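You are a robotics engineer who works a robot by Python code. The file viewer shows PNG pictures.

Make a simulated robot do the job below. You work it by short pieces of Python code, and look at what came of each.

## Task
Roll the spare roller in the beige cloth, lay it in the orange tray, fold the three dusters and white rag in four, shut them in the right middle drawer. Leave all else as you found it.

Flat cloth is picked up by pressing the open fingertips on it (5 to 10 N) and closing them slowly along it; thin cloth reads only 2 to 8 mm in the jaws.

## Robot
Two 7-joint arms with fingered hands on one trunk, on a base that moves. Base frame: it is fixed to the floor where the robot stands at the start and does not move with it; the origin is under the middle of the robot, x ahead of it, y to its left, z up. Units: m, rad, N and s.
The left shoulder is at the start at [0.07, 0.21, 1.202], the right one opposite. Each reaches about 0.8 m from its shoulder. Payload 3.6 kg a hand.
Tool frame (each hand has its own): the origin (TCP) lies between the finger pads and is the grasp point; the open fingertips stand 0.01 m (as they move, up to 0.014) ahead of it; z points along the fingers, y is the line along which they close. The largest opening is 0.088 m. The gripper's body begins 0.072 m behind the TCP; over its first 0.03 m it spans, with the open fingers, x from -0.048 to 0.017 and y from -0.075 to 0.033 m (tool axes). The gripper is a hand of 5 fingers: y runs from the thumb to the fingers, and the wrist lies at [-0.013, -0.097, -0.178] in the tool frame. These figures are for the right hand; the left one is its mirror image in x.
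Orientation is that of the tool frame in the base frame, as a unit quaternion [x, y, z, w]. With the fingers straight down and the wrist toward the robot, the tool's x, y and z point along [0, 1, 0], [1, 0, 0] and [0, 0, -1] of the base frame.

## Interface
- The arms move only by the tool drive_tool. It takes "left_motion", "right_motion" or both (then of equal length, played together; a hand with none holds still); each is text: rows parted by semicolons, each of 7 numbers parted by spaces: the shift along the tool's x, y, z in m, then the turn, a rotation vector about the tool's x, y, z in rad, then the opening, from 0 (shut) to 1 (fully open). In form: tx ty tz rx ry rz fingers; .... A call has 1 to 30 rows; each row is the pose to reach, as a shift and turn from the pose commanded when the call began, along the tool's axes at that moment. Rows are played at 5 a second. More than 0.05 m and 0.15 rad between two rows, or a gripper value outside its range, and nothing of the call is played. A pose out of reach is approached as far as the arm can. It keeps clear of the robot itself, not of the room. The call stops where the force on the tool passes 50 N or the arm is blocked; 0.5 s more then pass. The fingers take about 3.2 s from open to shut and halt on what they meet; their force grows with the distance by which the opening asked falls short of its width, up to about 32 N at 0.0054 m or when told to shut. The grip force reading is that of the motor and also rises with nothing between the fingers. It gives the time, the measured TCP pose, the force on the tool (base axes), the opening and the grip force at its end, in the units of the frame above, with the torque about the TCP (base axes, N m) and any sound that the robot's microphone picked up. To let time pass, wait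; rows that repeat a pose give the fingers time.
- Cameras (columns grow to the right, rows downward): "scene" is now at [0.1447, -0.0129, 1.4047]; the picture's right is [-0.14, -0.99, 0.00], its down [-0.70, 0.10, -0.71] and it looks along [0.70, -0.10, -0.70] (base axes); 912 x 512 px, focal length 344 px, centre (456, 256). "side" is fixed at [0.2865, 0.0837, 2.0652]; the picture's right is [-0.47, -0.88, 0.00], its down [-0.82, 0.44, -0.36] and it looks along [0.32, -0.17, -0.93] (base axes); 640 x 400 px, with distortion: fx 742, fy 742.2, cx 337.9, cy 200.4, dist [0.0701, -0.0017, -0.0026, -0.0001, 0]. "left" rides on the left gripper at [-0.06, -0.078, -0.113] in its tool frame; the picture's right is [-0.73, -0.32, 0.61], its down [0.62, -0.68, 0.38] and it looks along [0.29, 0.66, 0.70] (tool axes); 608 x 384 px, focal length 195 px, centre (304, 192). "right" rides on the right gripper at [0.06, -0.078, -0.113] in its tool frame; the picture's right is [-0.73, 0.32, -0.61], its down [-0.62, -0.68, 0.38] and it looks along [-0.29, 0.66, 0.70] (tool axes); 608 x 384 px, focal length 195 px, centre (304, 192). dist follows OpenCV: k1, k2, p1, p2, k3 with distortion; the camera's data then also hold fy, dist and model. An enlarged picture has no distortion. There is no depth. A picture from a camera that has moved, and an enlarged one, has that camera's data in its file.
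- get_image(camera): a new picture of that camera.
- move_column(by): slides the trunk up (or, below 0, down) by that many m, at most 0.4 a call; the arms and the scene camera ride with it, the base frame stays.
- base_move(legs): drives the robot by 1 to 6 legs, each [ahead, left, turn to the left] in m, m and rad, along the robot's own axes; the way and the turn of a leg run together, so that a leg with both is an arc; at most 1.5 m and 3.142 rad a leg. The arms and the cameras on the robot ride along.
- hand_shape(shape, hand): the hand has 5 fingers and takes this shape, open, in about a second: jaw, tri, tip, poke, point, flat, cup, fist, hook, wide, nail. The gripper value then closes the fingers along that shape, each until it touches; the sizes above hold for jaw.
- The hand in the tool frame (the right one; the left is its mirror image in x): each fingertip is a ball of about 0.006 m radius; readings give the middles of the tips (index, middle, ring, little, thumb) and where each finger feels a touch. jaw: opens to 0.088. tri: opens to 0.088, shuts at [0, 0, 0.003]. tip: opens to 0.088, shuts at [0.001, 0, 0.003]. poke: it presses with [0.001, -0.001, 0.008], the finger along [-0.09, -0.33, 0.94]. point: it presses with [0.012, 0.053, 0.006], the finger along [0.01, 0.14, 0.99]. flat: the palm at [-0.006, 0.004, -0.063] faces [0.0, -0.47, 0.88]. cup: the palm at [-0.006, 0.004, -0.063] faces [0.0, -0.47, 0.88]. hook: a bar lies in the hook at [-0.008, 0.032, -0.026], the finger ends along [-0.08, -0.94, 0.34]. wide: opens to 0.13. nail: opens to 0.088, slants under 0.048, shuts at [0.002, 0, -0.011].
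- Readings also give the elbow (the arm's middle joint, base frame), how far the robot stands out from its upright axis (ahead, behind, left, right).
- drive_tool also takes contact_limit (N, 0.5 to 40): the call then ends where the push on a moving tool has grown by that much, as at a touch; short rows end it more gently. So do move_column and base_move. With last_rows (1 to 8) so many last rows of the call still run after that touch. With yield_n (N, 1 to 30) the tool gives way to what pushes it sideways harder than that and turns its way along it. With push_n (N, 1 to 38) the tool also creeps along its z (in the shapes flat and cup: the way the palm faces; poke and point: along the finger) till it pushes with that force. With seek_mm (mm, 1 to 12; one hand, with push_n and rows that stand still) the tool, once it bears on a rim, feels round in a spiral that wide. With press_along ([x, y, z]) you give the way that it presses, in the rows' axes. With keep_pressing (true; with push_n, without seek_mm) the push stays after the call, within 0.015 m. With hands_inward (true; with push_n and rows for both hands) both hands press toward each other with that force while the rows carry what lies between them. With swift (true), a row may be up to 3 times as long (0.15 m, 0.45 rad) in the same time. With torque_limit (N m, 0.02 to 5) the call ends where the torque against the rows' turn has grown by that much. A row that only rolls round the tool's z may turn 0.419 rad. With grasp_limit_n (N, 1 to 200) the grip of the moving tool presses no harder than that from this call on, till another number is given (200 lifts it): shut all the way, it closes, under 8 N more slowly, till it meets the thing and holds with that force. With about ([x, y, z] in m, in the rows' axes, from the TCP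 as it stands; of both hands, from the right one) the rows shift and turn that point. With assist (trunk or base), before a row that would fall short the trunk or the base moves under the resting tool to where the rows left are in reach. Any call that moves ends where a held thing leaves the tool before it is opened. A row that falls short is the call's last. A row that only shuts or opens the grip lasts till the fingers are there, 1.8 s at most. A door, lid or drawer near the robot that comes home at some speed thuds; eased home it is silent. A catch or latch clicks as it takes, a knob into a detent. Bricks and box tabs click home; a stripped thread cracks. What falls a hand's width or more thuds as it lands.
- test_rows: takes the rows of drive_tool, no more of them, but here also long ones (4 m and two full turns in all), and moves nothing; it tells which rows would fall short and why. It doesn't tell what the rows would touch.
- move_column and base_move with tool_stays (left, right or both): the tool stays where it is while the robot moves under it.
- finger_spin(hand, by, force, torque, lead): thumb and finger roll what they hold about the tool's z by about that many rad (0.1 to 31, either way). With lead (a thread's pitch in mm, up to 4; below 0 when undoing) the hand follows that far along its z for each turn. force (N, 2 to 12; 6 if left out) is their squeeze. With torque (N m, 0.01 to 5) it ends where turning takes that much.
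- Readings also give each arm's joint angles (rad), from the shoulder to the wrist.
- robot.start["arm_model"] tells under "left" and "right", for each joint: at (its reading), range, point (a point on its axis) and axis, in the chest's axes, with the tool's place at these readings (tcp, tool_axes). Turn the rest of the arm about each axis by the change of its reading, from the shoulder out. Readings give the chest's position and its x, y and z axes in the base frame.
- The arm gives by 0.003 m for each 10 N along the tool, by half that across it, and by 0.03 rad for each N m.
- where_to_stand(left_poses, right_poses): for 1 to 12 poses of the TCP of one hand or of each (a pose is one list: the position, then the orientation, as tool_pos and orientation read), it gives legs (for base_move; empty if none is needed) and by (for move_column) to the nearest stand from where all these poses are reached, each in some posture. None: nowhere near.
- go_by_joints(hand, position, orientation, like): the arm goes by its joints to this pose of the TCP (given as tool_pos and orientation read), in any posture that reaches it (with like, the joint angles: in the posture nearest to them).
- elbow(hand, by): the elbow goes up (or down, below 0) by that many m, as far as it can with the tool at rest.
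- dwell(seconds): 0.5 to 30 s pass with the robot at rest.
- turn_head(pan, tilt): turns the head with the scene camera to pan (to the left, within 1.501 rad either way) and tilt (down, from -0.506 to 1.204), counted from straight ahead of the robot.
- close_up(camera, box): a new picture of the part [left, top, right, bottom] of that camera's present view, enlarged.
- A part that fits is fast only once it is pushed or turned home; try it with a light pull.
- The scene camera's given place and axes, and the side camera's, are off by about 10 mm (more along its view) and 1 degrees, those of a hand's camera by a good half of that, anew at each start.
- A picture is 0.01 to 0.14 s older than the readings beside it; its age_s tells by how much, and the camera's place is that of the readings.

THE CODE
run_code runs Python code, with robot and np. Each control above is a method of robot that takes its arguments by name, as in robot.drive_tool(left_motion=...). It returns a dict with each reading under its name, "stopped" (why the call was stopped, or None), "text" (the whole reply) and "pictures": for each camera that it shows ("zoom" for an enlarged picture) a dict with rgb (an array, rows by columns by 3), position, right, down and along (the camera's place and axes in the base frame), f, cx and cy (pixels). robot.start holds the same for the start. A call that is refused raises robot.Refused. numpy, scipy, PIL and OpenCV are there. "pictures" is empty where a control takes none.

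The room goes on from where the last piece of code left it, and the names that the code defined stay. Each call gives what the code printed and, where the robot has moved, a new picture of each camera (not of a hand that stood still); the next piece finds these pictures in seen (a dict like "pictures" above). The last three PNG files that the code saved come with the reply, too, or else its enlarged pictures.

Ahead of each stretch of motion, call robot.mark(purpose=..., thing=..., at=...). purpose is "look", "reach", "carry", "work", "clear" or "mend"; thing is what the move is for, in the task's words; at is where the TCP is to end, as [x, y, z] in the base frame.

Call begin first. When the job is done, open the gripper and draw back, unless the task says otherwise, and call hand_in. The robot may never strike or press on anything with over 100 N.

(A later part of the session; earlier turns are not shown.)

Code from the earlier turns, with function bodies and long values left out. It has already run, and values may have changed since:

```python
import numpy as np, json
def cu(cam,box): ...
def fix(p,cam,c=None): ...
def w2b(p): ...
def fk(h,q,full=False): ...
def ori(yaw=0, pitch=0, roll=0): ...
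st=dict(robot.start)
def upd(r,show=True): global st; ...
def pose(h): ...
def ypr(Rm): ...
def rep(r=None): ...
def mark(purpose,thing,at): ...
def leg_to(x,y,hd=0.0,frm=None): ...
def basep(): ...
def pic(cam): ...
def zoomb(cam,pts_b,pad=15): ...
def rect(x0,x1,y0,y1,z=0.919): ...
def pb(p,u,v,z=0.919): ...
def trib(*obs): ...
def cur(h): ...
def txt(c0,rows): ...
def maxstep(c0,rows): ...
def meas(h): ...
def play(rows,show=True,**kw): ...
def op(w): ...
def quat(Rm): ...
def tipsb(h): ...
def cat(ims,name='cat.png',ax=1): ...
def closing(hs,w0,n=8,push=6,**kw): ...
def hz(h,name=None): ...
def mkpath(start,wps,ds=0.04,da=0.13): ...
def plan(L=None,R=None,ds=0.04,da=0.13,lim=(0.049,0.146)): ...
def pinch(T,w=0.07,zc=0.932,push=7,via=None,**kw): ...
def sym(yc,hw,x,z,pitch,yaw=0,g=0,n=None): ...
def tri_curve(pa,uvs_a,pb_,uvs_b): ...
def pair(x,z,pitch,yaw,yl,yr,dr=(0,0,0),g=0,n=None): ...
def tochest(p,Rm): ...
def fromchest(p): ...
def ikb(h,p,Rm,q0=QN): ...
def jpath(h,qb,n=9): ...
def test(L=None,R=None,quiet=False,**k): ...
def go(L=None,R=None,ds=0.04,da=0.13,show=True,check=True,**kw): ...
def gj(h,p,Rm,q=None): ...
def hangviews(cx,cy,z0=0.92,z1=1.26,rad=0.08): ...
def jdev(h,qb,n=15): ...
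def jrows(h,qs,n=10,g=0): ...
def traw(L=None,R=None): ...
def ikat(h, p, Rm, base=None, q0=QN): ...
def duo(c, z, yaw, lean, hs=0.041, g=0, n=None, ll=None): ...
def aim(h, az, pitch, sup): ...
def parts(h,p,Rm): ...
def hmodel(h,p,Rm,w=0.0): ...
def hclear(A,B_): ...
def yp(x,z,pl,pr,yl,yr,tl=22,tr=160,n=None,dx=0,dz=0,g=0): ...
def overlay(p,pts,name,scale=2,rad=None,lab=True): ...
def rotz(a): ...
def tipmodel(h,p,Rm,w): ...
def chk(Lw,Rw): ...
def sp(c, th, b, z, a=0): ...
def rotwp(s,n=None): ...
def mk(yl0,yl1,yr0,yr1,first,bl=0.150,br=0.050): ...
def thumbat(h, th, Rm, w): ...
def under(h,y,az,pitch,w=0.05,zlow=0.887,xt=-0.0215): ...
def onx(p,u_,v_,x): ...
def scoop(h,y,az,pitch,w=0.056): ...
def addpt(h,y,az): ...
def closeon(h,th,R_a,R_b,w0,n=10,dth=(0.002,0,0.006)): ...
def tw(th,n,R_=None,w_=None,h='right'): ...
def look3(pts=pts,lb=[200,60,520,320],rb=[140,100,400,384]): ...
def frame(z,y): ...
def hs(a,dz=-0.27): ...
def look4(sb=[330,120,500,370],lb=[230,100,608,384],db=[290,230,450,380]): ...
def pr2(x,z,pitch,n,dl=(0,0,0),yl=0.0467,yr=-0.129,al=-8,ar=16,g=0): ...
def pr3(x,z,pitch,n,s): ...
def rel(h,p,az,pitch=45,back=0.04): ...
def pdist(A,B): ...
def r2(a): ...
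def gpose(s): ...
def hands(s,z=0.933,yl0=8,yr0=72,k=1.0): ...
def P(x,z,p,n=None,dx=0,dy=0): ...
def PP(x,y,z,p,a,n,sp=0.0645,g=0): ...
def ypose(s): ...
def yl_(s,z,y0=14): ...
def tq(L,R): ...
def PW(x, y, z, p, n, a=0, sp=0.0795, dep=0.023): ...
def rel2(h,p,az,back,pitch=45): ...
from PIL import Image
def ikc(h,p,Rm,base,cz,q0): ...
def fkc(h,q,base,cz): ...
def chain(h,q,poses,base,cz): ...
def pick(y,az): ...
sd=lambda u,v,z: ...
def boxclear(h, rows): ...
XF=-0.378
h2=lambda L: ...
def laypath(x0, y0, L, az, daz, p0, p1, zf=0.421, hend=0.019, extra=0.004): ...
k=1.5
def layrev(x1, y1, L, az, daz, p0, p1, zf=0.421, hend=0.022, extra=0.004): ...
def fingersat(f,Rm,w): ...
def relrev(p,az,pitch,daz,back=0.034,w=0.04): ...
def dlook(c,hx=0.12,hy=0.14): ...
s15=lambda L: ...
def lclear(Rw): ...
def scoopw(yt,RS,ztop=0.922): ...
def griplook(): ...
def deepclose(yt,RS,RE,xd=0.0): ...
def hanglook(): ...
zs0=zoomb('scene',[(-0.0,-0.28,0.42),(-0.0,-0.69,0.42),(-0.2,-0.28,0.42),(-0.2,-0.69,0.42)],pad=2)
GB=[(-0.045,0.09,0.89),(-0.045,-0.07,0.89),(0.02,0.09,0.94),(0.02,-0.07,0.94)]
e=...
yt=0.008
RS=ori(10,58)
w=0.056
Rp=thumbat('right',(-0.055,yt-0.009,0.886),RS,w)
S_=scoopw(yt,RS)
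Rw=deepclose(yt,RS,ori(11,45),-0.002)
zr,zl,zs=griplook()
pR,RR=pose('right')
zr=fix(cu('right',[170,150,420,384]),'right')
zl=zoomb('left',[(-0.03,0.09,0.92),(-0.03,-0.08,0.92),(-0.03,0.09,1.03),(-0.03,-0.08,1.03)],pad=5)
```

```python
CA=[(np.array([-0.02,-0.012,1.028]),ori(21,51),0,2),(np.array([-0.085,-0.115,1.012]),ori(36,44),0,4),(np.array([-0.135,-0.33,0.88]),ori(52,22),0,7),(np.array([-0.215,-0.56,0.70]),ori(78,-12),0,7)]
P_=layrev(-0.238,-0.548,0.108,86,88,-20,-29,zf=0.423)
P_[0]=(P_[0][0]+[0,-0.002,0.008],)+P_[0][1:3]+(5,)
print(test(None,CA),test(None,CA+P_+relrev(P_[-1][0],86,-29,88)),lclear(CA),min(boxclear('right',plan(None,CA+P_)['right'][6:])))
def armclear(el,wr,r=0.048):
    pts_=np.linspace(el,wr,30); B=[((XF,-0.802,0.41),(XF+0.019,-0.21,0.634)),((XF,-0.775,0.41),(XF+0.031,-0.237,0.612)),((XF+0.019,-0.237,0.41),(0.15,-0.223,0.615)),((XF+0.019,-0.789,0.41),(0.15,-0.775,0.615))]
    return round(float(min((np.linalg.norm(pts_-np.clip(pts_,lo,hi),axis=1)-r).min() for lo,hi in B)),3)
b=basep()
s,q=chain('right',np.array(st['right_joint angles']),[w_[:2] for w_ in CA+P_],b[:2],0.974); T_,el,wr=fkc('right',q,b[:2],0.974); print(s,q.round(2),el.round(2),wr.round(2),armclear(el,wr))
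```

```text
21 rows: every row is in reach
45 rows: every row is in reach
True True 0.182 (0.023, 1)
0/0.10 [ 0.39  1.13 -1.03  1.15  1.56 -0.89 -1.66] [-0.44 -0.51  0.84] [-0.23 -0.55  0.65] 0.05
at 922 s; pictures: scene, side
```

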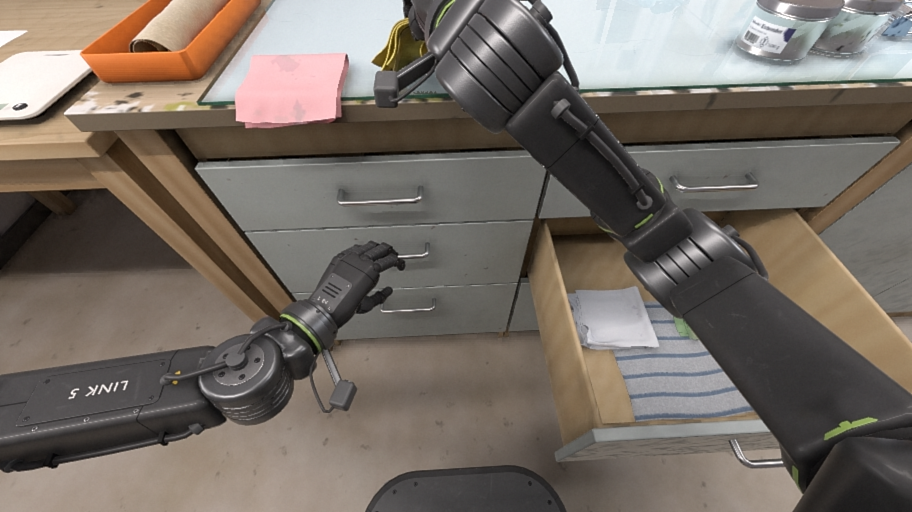

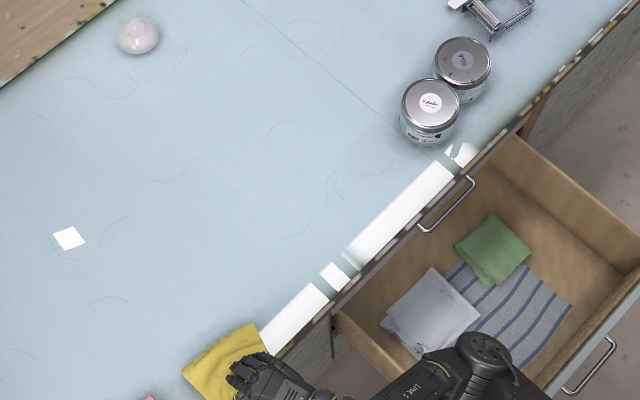

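```python
mark('carry','yellow duster',P_[-1][0])
r=go(None,CA)
zs,zl,zr=hanglook()
```

```text
t=927.4 stop=None base=[-0.586 -0.034  0.002] cz=0.974
  L p=[-0.177   0.0537  0.7521] ypr=[-34.   42.9  -0.1] w=0.0283 g=0.1 F=[-1.7 -0.  -0.1] q=[0.88, 1.17, -1.58, 2.5, -0.59, -0.78, 1.62]
  R p=[-0.2163 -0.5582  0.6985] ypr=[ 77.8 -11.9   0.1] w=0.0000 g=14.3 F=[-1.  -1.1 -0.6] q=[-0.65, 1.53, 0.43, 1.46, 2.01, -1.34, -1.59]
  | right joints allow a turn about the tool's z of: [2.094, -1.571]
[-0.496 -0.55   0.957]
at 928 s; pictures: scene, right, side, a.png, b.png
```

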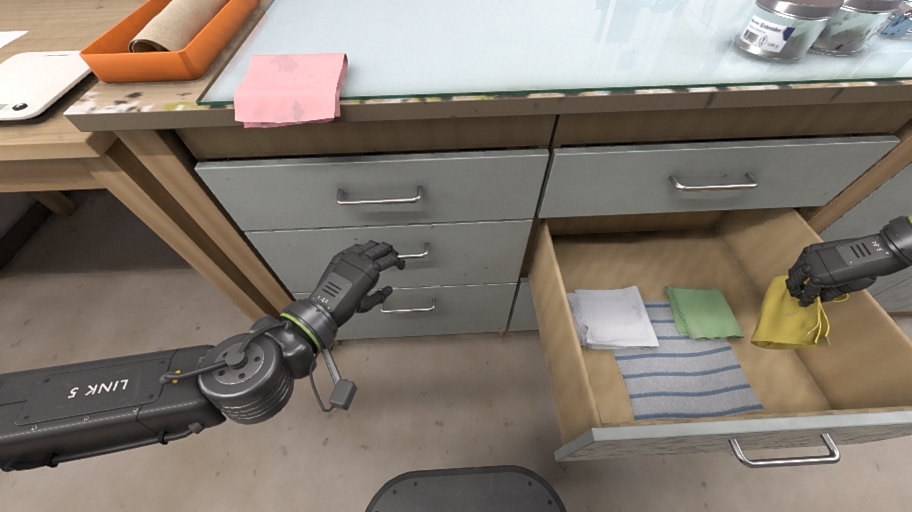

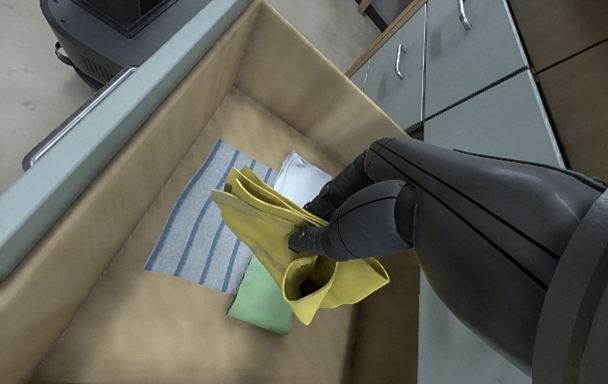

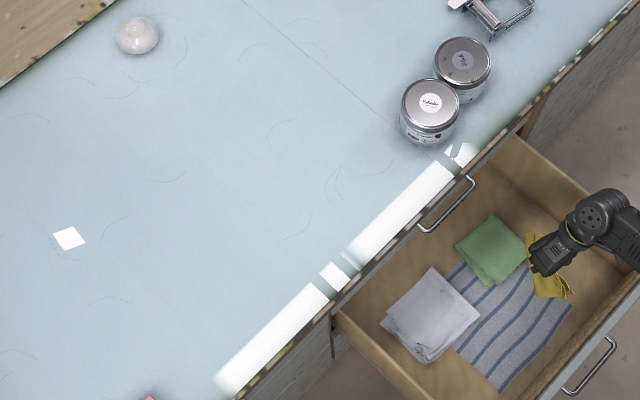

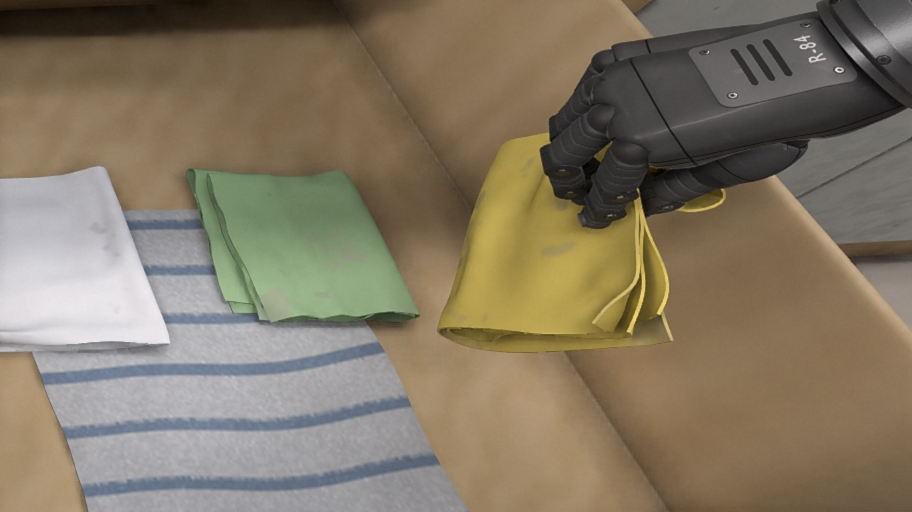

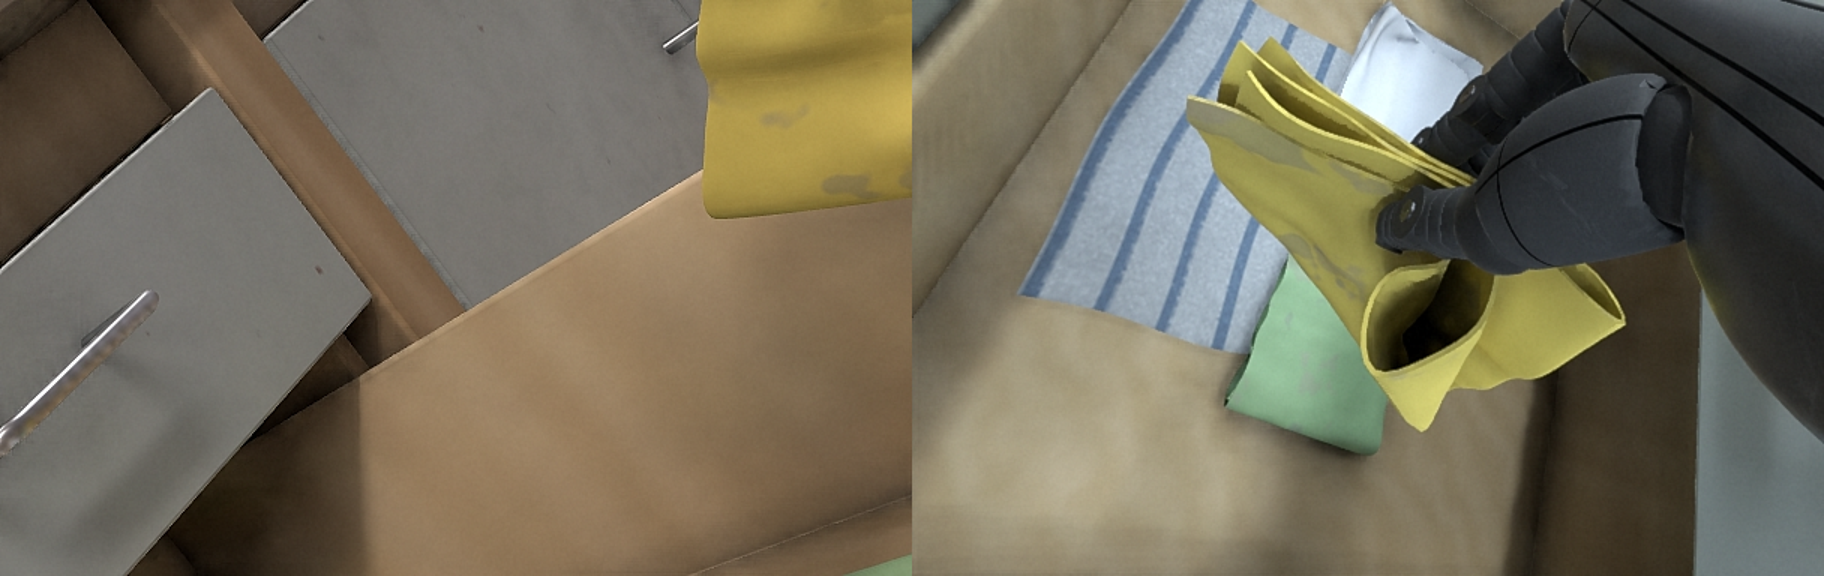

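```python
cB=trib((zl,712/k,217/k),(zs,505,143)); print(cB)
zd=zoomb('side',[pose('right')[0]+d for d in ([-0.1,-0.05,-0.12],[0.1,0.05,-0.12],[0.1,-0.05,0],[-0.1,0.05,0])]); Image.fromarray(zd['rgb']).save('c.png')
pR,RR=pose('right'); Lh=pR[2]-cB[0][2]; print(Lh,pb(zs,440,332,cB[0][2]))
assert 0.085<Lh<0.12
P_=layrev(-0.240,-0.548,Lh+0.003,87,89,-20,-29,zf=0.423)
P_[0]=(P_[0][0]+[0,-0.002,0.008],)+P_[0][1:3]+(6,)
print(min(boxclear('right',plan(None,P_)['right'])))
r=go(None,P_)
zs,zd,zr=dlook((-0.24,-0.6)); el=w2b(st['right_elbow']); print(el.round(3),armclear(el,fromchest(fk('right',st['right_joint angles'],True)[2][5])))
```

```text
(array([-0.1327, -0.6135,  0.6248]), [0.0002, 0.0002])
0.07374370759093352 [-0.2493 -0.505   0.6248]
Traceback (most recent call last):
  File "code438", line 4, in <module>
    assert 0.085<Lh<0.12
           ^^^^^^^^^^^^^
AssertionError
at 928 s; pictures: c.png
```

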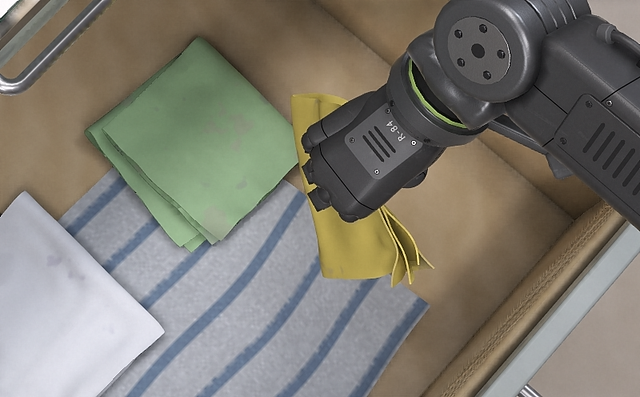

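```python
print('near crease',trib((zs,440,332),(zd,322,277)),'far crease',trib((zs,505,143),(zd,292,96),(zl,712/k,217/k),(zr,(1422-912)/k,430/k)))
print('corner lowest',trib((zs,672,341),(zr,(1188-912)/k,98/k),(zd,435,268)),'top corner',trib((zs,594,323),(zr,(1272-912)/k,38/k)))
print('loop',trib((zs,724,197),(zr,(1372-912)/k,372/k)))
print(pR,ypr(RR),tipsb('right').round(3))
zl2=fix(cu('left',[520,0,608,140]),'left'); Image.fromarray(zl2['rgb']).save('a.png')
```

```text
near crease (array([-0.2356, -0.5356,  0.5898]), [0.0015, 0.0015]) far crease (array([-0.1339, -0.6184,  0.6202]), [0.0038, 0.0066, 0.0041, 0.008])
corner lowest (array([-0.282 , -0.5559,  0.6873]), [0.0005, 0.0004, 0.0001]) top corner (array([-0.2701, -0.5283,  0.6842]), [0.0004, 0.0004])
loop (array([-0.2228, -0.6011,  0.7147]), [0.001, 0.001])
[-0.2163 -0.5582  0.6985] [ 77.8 -11.9   0.1] [[-0.219 -0.554  0.694]
 [-0.206 -0.558  0.694]
 [-0.193 -0.565  0.699]
 [-0.18  -0.564  0.707]
 [-0.217 -0.569  0.697]]
at 928 s; pictures: a.png
```

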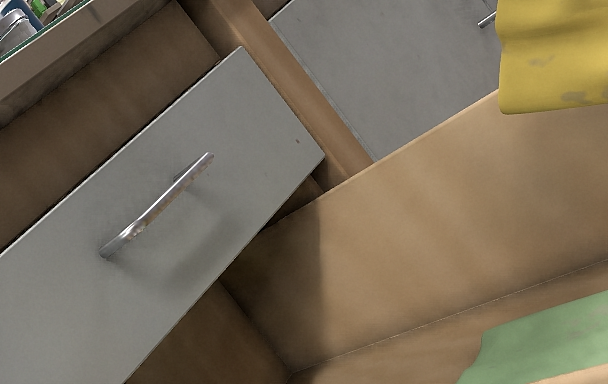

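```python
def laytw(x1,y1,L,azs,ps,zf=0.423,trav=0.137,dx=-0.008):
    S=[(-0.008,L+0.028,0,6),(0.012,L-0.003,0.1,2),(0.05,L-0.014,0.3,2),(0.62*trav+0.003,0.64*L,0.55,2),(0.85*trav,0.38*L,0.85,2),(trav,0.021,1,3)]
    return [(np.array([x1-dx*(1-s/trav),y1-trav+s,zf+h]),ori(azs[0]+(azs[1]-azs[0])*k_,ps[0]+(ps[1]-ps[0])*k_),0,n) for s,h,k_,n in S]
P_=laytw(-0.243,-0.535,0.109,(88,78),(-23,-29))
print([w_[0].round(3) for w_ in P_],min(boxclear('right',plan(None,P_)['right'])),test(None,P_))
r=go(None,P_)
zs,zd,zr=dlook((-0.24,-0.6)); el=w2b(st['right_elbow']); print(el.round(3),armclear(el,fromchest(fk('right',st['right_joint angles'],True)[2][5])))
```

```text
17 rows: right hand would fall short: row 4, 5, 6, 7, 8, 9, 10, 11, 12, 13, 14, 15, 16, 17 (row 4: joint 1, 5 at its end (1 is at the shoulder); short by 0.013 m and 0.017 rad; another posture of the arm reaches the last pose; with assist the robot looks for a place from which the rows are in reach)
[array([-0.235, -0.68 ,  0.56 ]), array([-0.236, -0.66 ,  0.529]), array([-0.238, -0.622,  0.518]), array([-0.24 , -0.584,  0.493]), array([-0.242, -0.556,  0.464]), array([-0.243, -0.535,  0.444])] (0.018, 1) False
17 rows: right hand would fall short: row 4, 5, 6, 7, 8, 9, 10, 11, 12, 13, 14, 15, 16, 17 (row 4: joint 1, 5 at its end (1 is at the shoulder); short by 0.013 m and 0.017 rad; another posture of the arm reaches the last pose; with assist the robot looks for a place from which the rows are in reach)
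Traceback (most recent call last):
  File "code440", line 6, in <module>
    r=go(None,P_)
  File "code97", line 9, in go
    if check and not test(L,R,quiet=True,ds=ds,da=da): raise RuntimeError('not in reach; nothing moved')
                                                       ^^^^^^^^^^^^^^^^^^^^^^^^^^^^^^^^^^^^^^^^^^^^^^^^^
RuntimeError: not in reach; nothing moved
at 928 s; pictures: scene, side
```

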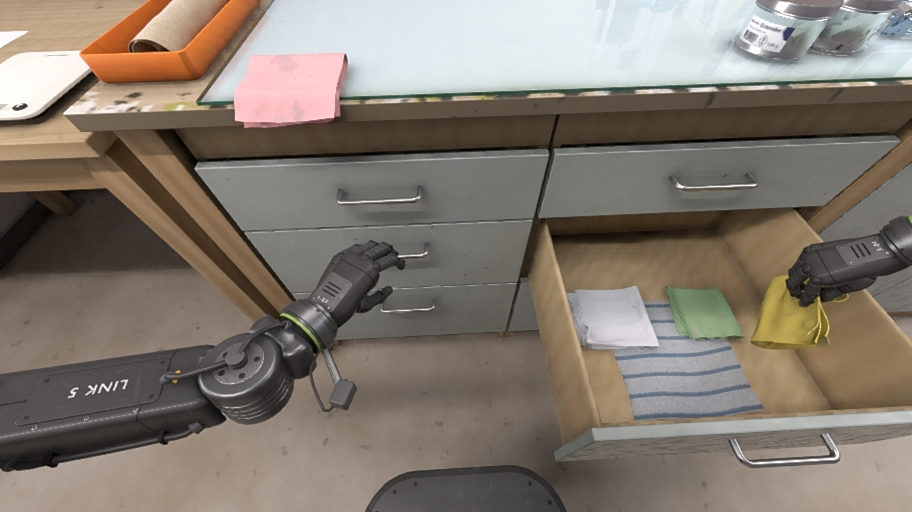

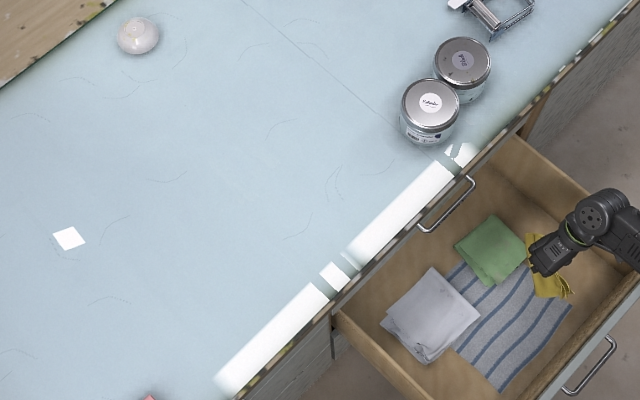

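```python
for y1 in (-0.535,-0.52):
  for azs in ((88,78),(78,78)):
    for ps in ((-23,-29),(-29,-29)):
        P_=laytw(-0.243,y1,0.109,azs,ps)
        pre=[(np.array([-0.225,-0.585,0.60]),ori(78,-20),0,3)]
        print(y1,azs,ps,tq(None,P_),'|',tq(None,pre+[P_[0][:3]+(3,)]+P_[1:]))
```

```text
-0.535 (88, 78) (-23, -29) NO (row 4: joint 1, 5 at its end (1 is at the shoulder); s | OK
-0.535 (88, 78) (-29, -29) NO (row 5: joint 1, 5 at its end (1 is at the shoulder); s | OK
-0.535 (78, 78) (-23, -29) NO (row 4: joint 1, 5 at its end (1 is at the shoulder); s | OK
-0.535 (78, 78) (-29, -29) NO (row 5: joint 1, 5 at its end (1 is at the shoulder); s | OK
-0.52 (88, 78) (-23, -29) NO (row 5: joint 1, 5 at its end (1 is at the shoulder); s | OK
-0.52 (88, 78) (-29, -29) NO (row 5: joint 1 at its end (1 is at the shoulder); shor | OK
-0.52 (78, 78) (-23, -29) NO (row 5: joint 1, 5 at its end (1 is at the shoulder); s | OK
-0.52 (78, 78) (-29, -29) NO (row 5: joint 1, 5 at its end (1 is at the shoulder); s | OK
at 928 s; pictures: scene, side
```

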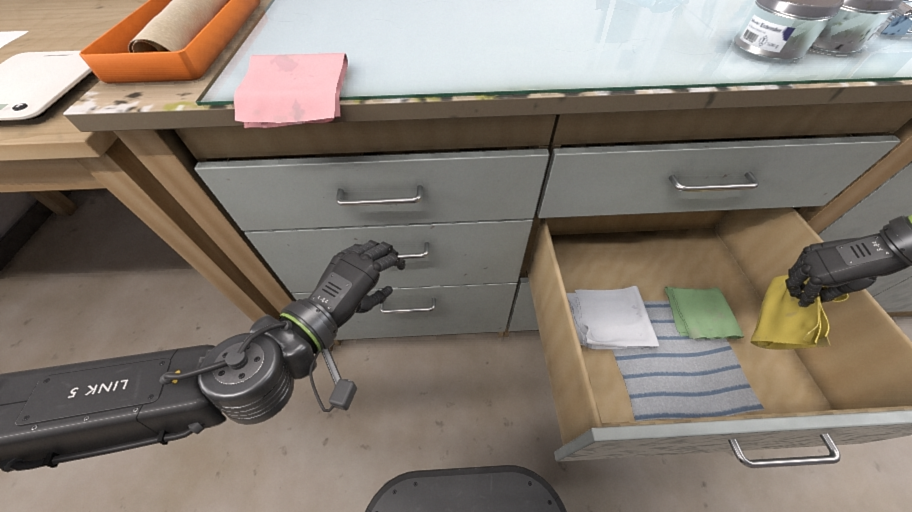

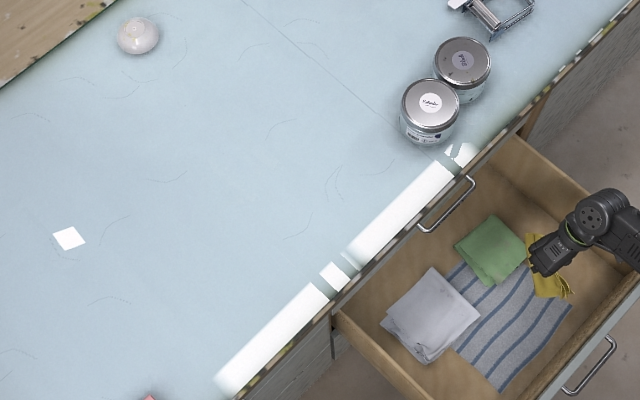

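```python
P_=laytw(-0.243,-0.533,0.109,(86,78),(-24,-29))
pre=[(np.array([-0.225,-0.585,0.60]),ori(78,-20),0,4)]
r=go(None,pre+[P_[0][:3]+(4,)])
el=w2b(st['right_elbow']); print(el.round(3),armclear(el,fromchest(fk('right',st['right_joint angles'],True)[2][5])))
print(test(None,P_[1:]+relrev(P_[-1][0],78,-29,86)))
s,q=chain('right',np.array(st['right_joint angles']),[w_[:2] for w_ in P_],basep()[:2],0.974); T_,el,wr=fkc('right',q,basep()[:2],0.974); print(s,q.round(2),el.round(2),wr.round(2),armclear(el,wr))
zs,zd,zr=dlook((-0.22,-0.66))
```

```text
t=930.3 stop=None base=[-0.585 -0.034  0.002] cz=0.974
  L p=[-0.1771  0.0537  0.7523] ypr=[-34.   42.9  -0.1] w=0.0283 g=0.1 F=[-1.2  0.2 -0.1] q=[0.87, 1.17, -1.56, 2.5, -0.59, -0.78, 1.61]
  R p=[-0.2347 -0.6774  0.5592] ypr=[ 85.9 -23.7  -0.1] w=0.0000 g=13.6 F=[-0.3 -1.9 -0.8] q=[0.46, 1.18, -0.63, 0.75, 1.63, -1.34, -2.14]
  | right joints allow a turn about the tool's z of: [1.745, -0.175]
[-0.436 -0.52   0.865] 0.119
20 rows: every row is in reach
True
0/0.12 [ 0.37  1.14 -1.04  1.22  1.52 -0.85 -1.45] [-0.45 -0.51  0.84] [-0.23 -0.53  0.65] 0.046
at 931 s; pictures: scene, right, side, a.png, b.png, c.png
```

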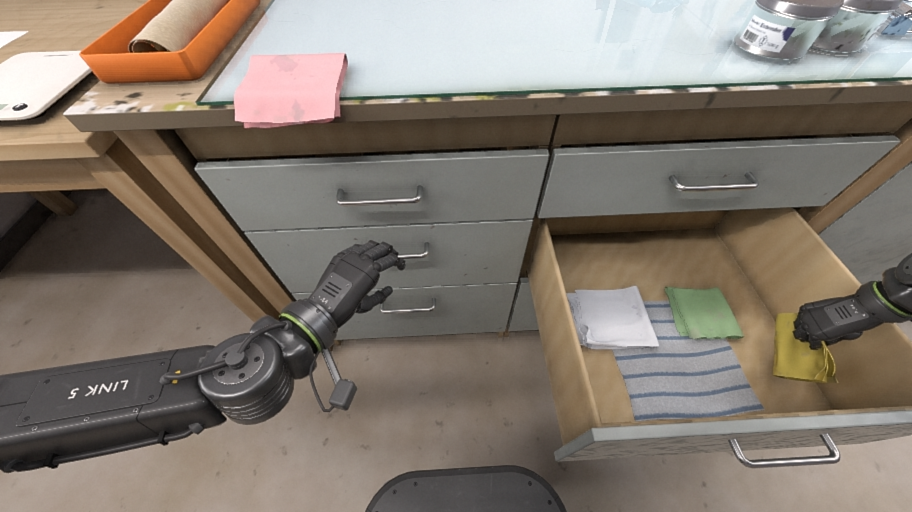

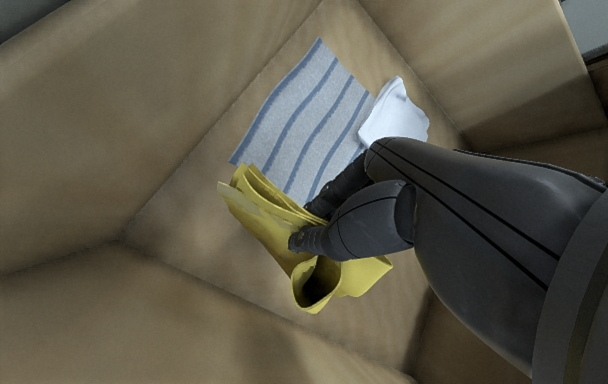

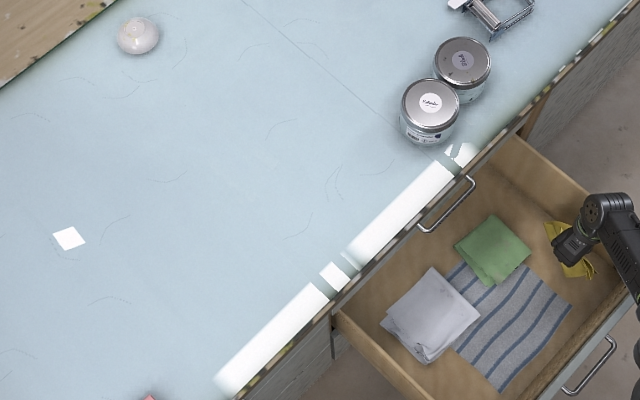

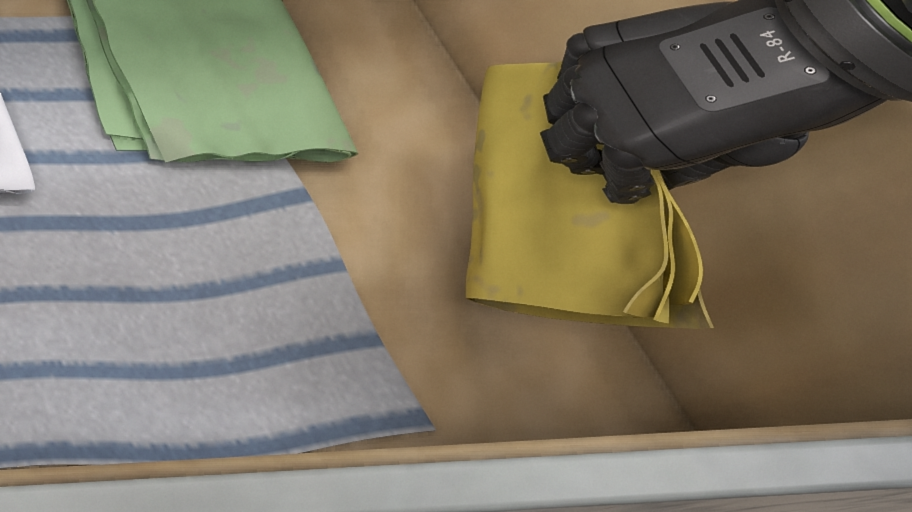

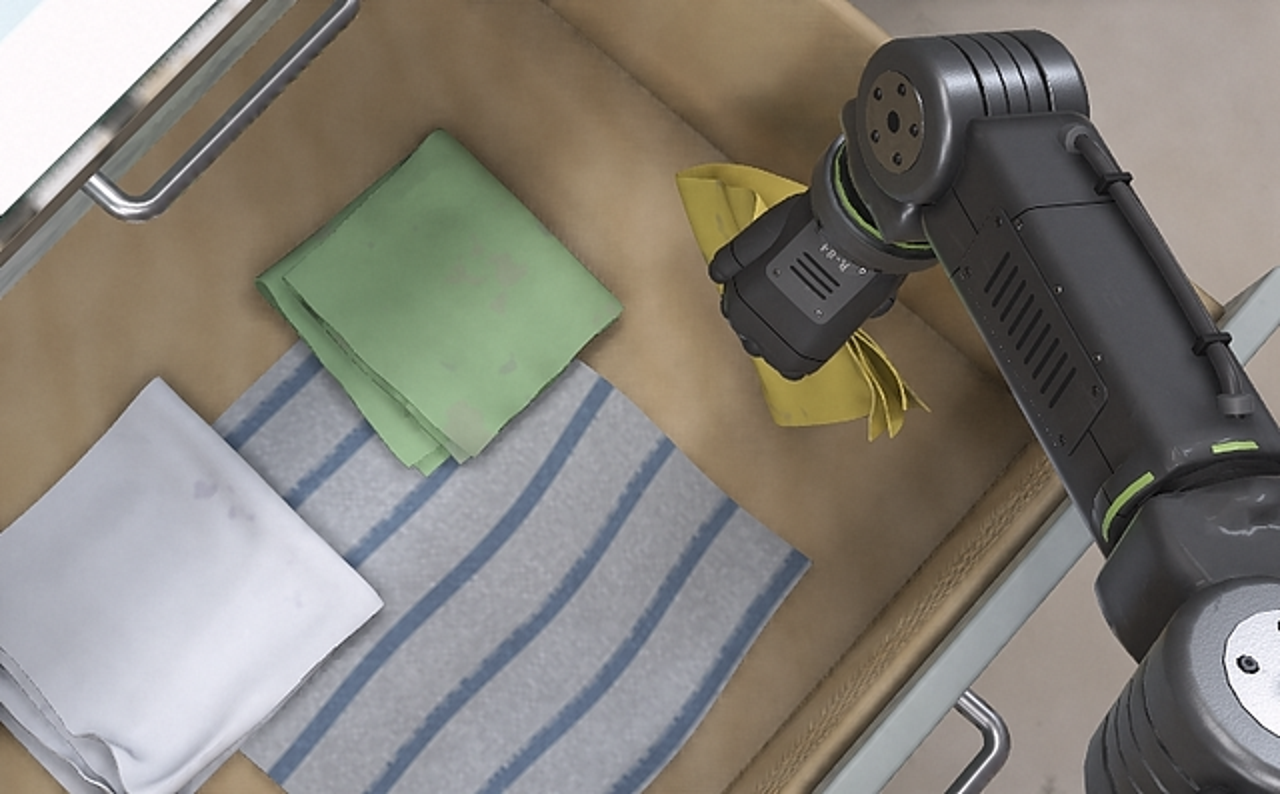

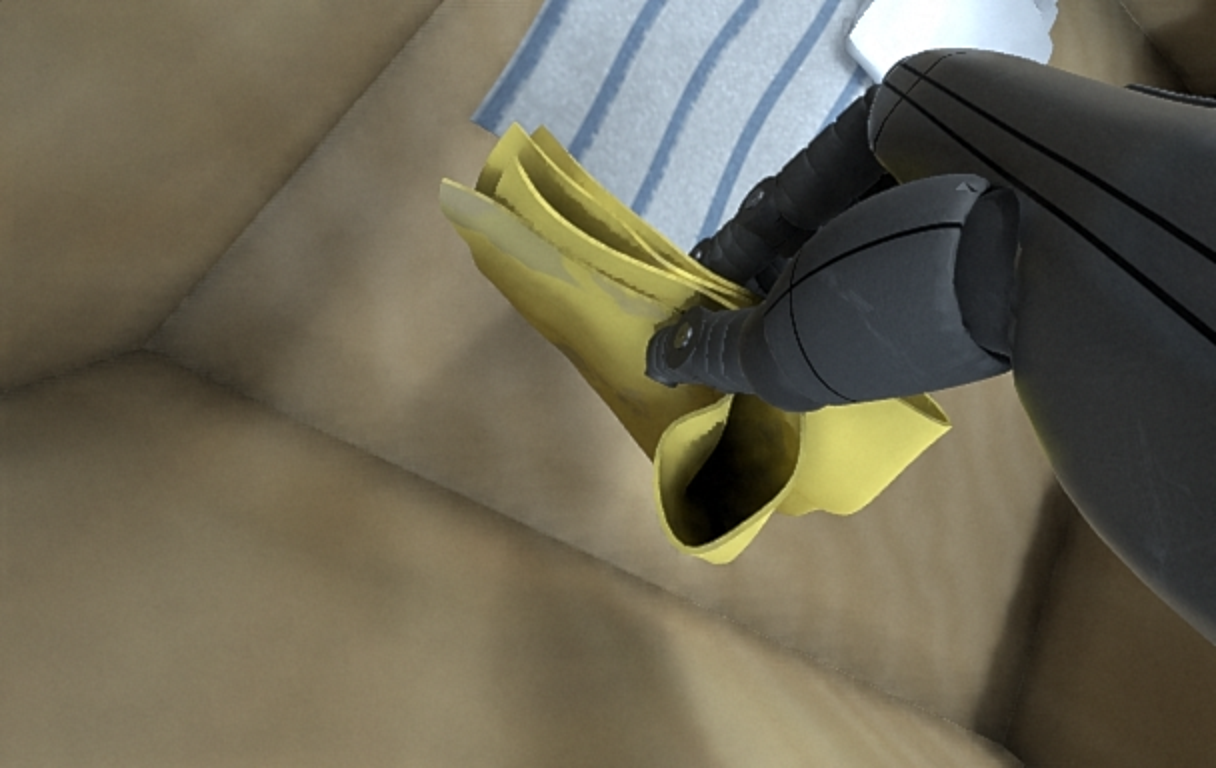

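```python
r=go(None,P_[1:])
zs,zd,zr=dlook((-0.23,-0.58)); el=w2b(st['right_elbow']); print(el.round(3),armclear(el,fromchest(fk('right',st['right_joint angles'],True)[2][5])))
```

```text
t=934.8 stop=None base=[-0.586 -0.034  0.002] cz=0.974
  L p=[-0.177   0.0539  0.7521] ypr=[-34.   42.9  -0.2] w=0.0283 g=0.0 F=[-1.2  0.4 -0.3] q=[0.87, 1.17, -1.56, 2.5, -0.59, -0.78, 1.61]
  R p=[-0.2436 -0.5345  0.444 ] ypr=[ 78.5 -29.1   0.2] w=0.0000 g=13.8 F=[ 0.1 -2.4  0. ] q=[0.18, 1.09, -0.73, 1.23, 1.39, -0.95, -1.47]
  | right joints allow a turn about the tool's z of: [4.887, -2.269]
[-0.465 -0.506  0.821] 0.038
at 935 s; pictures: scene, right, side, a.png, b.png, c.png
```

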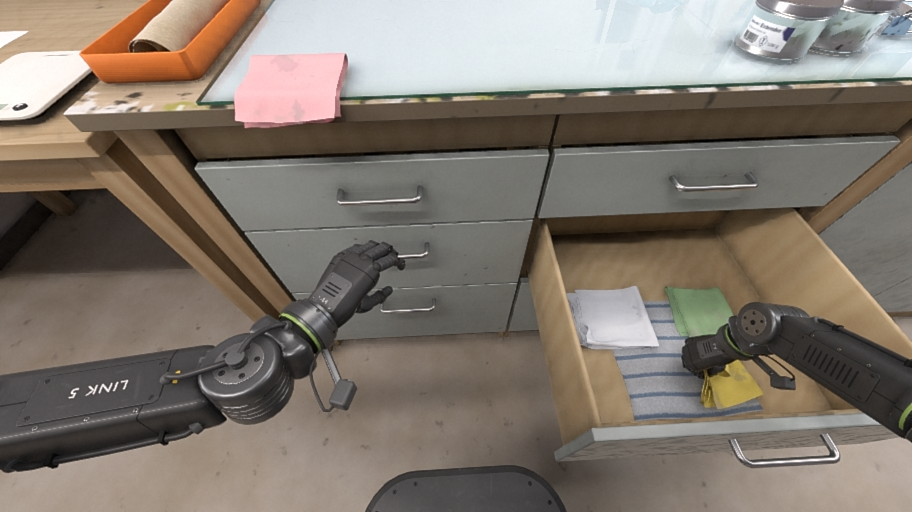

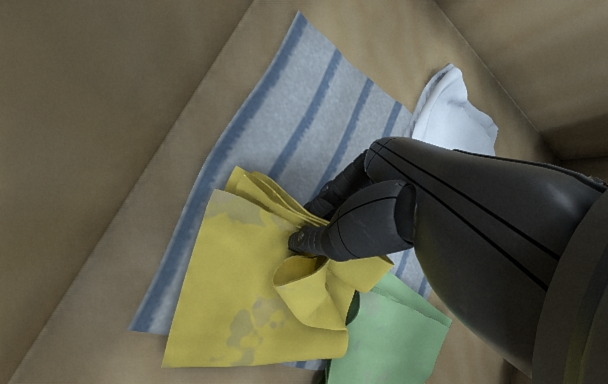

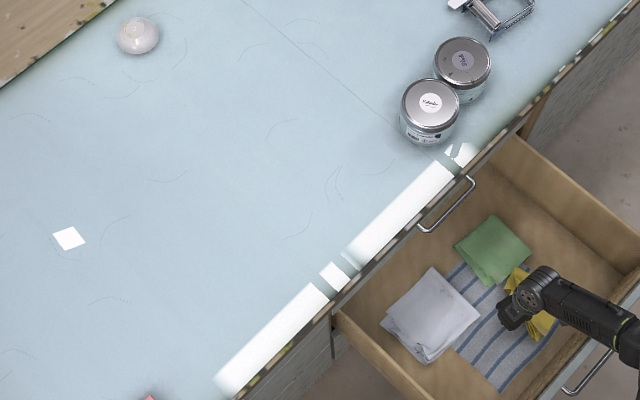

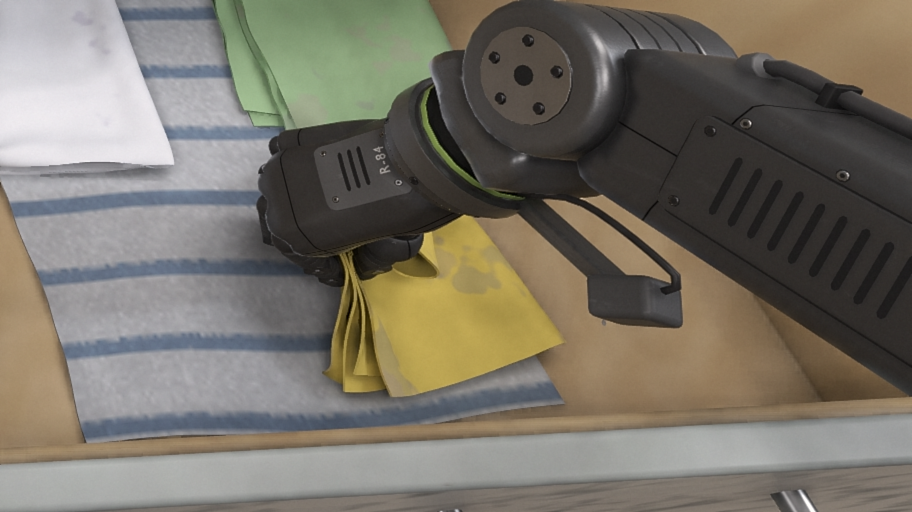

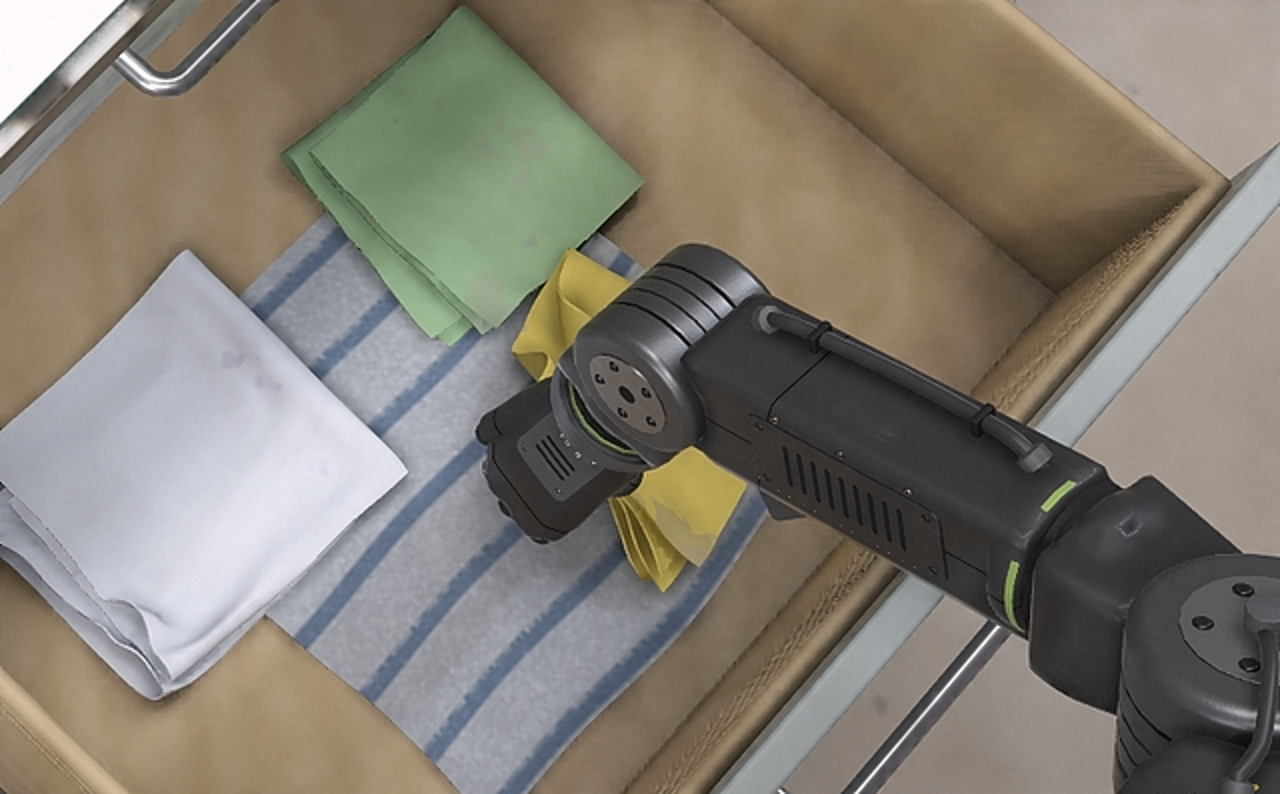

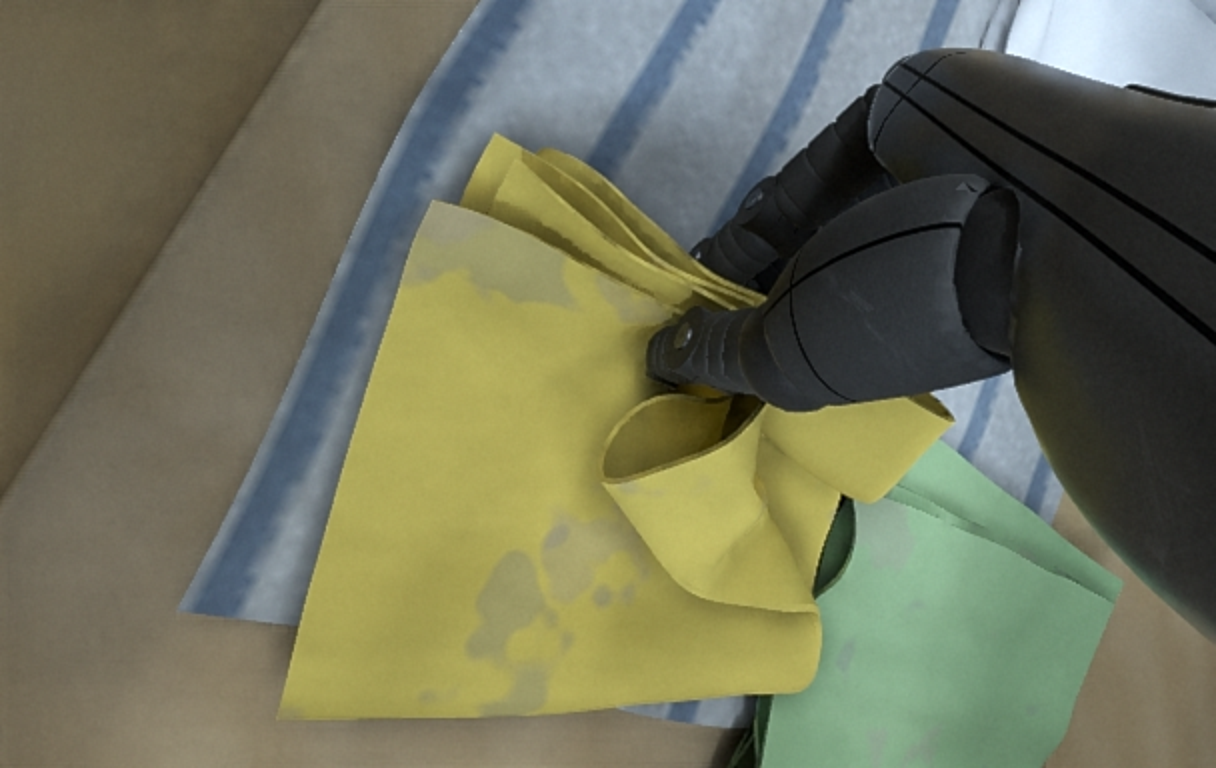

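```python
pR,RR=pose('right')
RL_=relrev(pR,78,-29,92,back=0.038,w=0.04)
Rw=RL_+[(np.array([-0.232,-0.48,0.57]),ori(74,-18),op(0.046),3)]
print(min(boxclear('right',plan(None,Rw)['right'])))
mark('clear','yellow duster',Rw[-1][0])
r=go(None,Rw)
zs,zd,zr=dlook((-0.21,-0.58))
```

```text
(0.012, 1)
t=937.7 stop=None base=[-0.586 -0.034  0.002] cz=0.974
  L p=[-0.177   0.0538  0.7521] ypr=[-34.   42.9  -0.2] w=0.0283 g=0.0 F=[-1.4  0.3 -0.2] q=[0.87, 1.17, -1.56, 2.5, -0.59, -0.78, 1.61]
  R p=[-0.232  -0.4797  0.5702] ypr=[ 74.  -18.2  -0.1] w=0.0448 g=0.0 F=[-0.2 -1.6 -0.2] q=[0.08, 1.41, -0.6, 1.67, 1.69, -0.96, -1.26]
  | right joints allow a turn about the tool's z of: [0.524, -0.524]
at 938 s; pictures: scene, right, side, a.png, b.png, c.png
```

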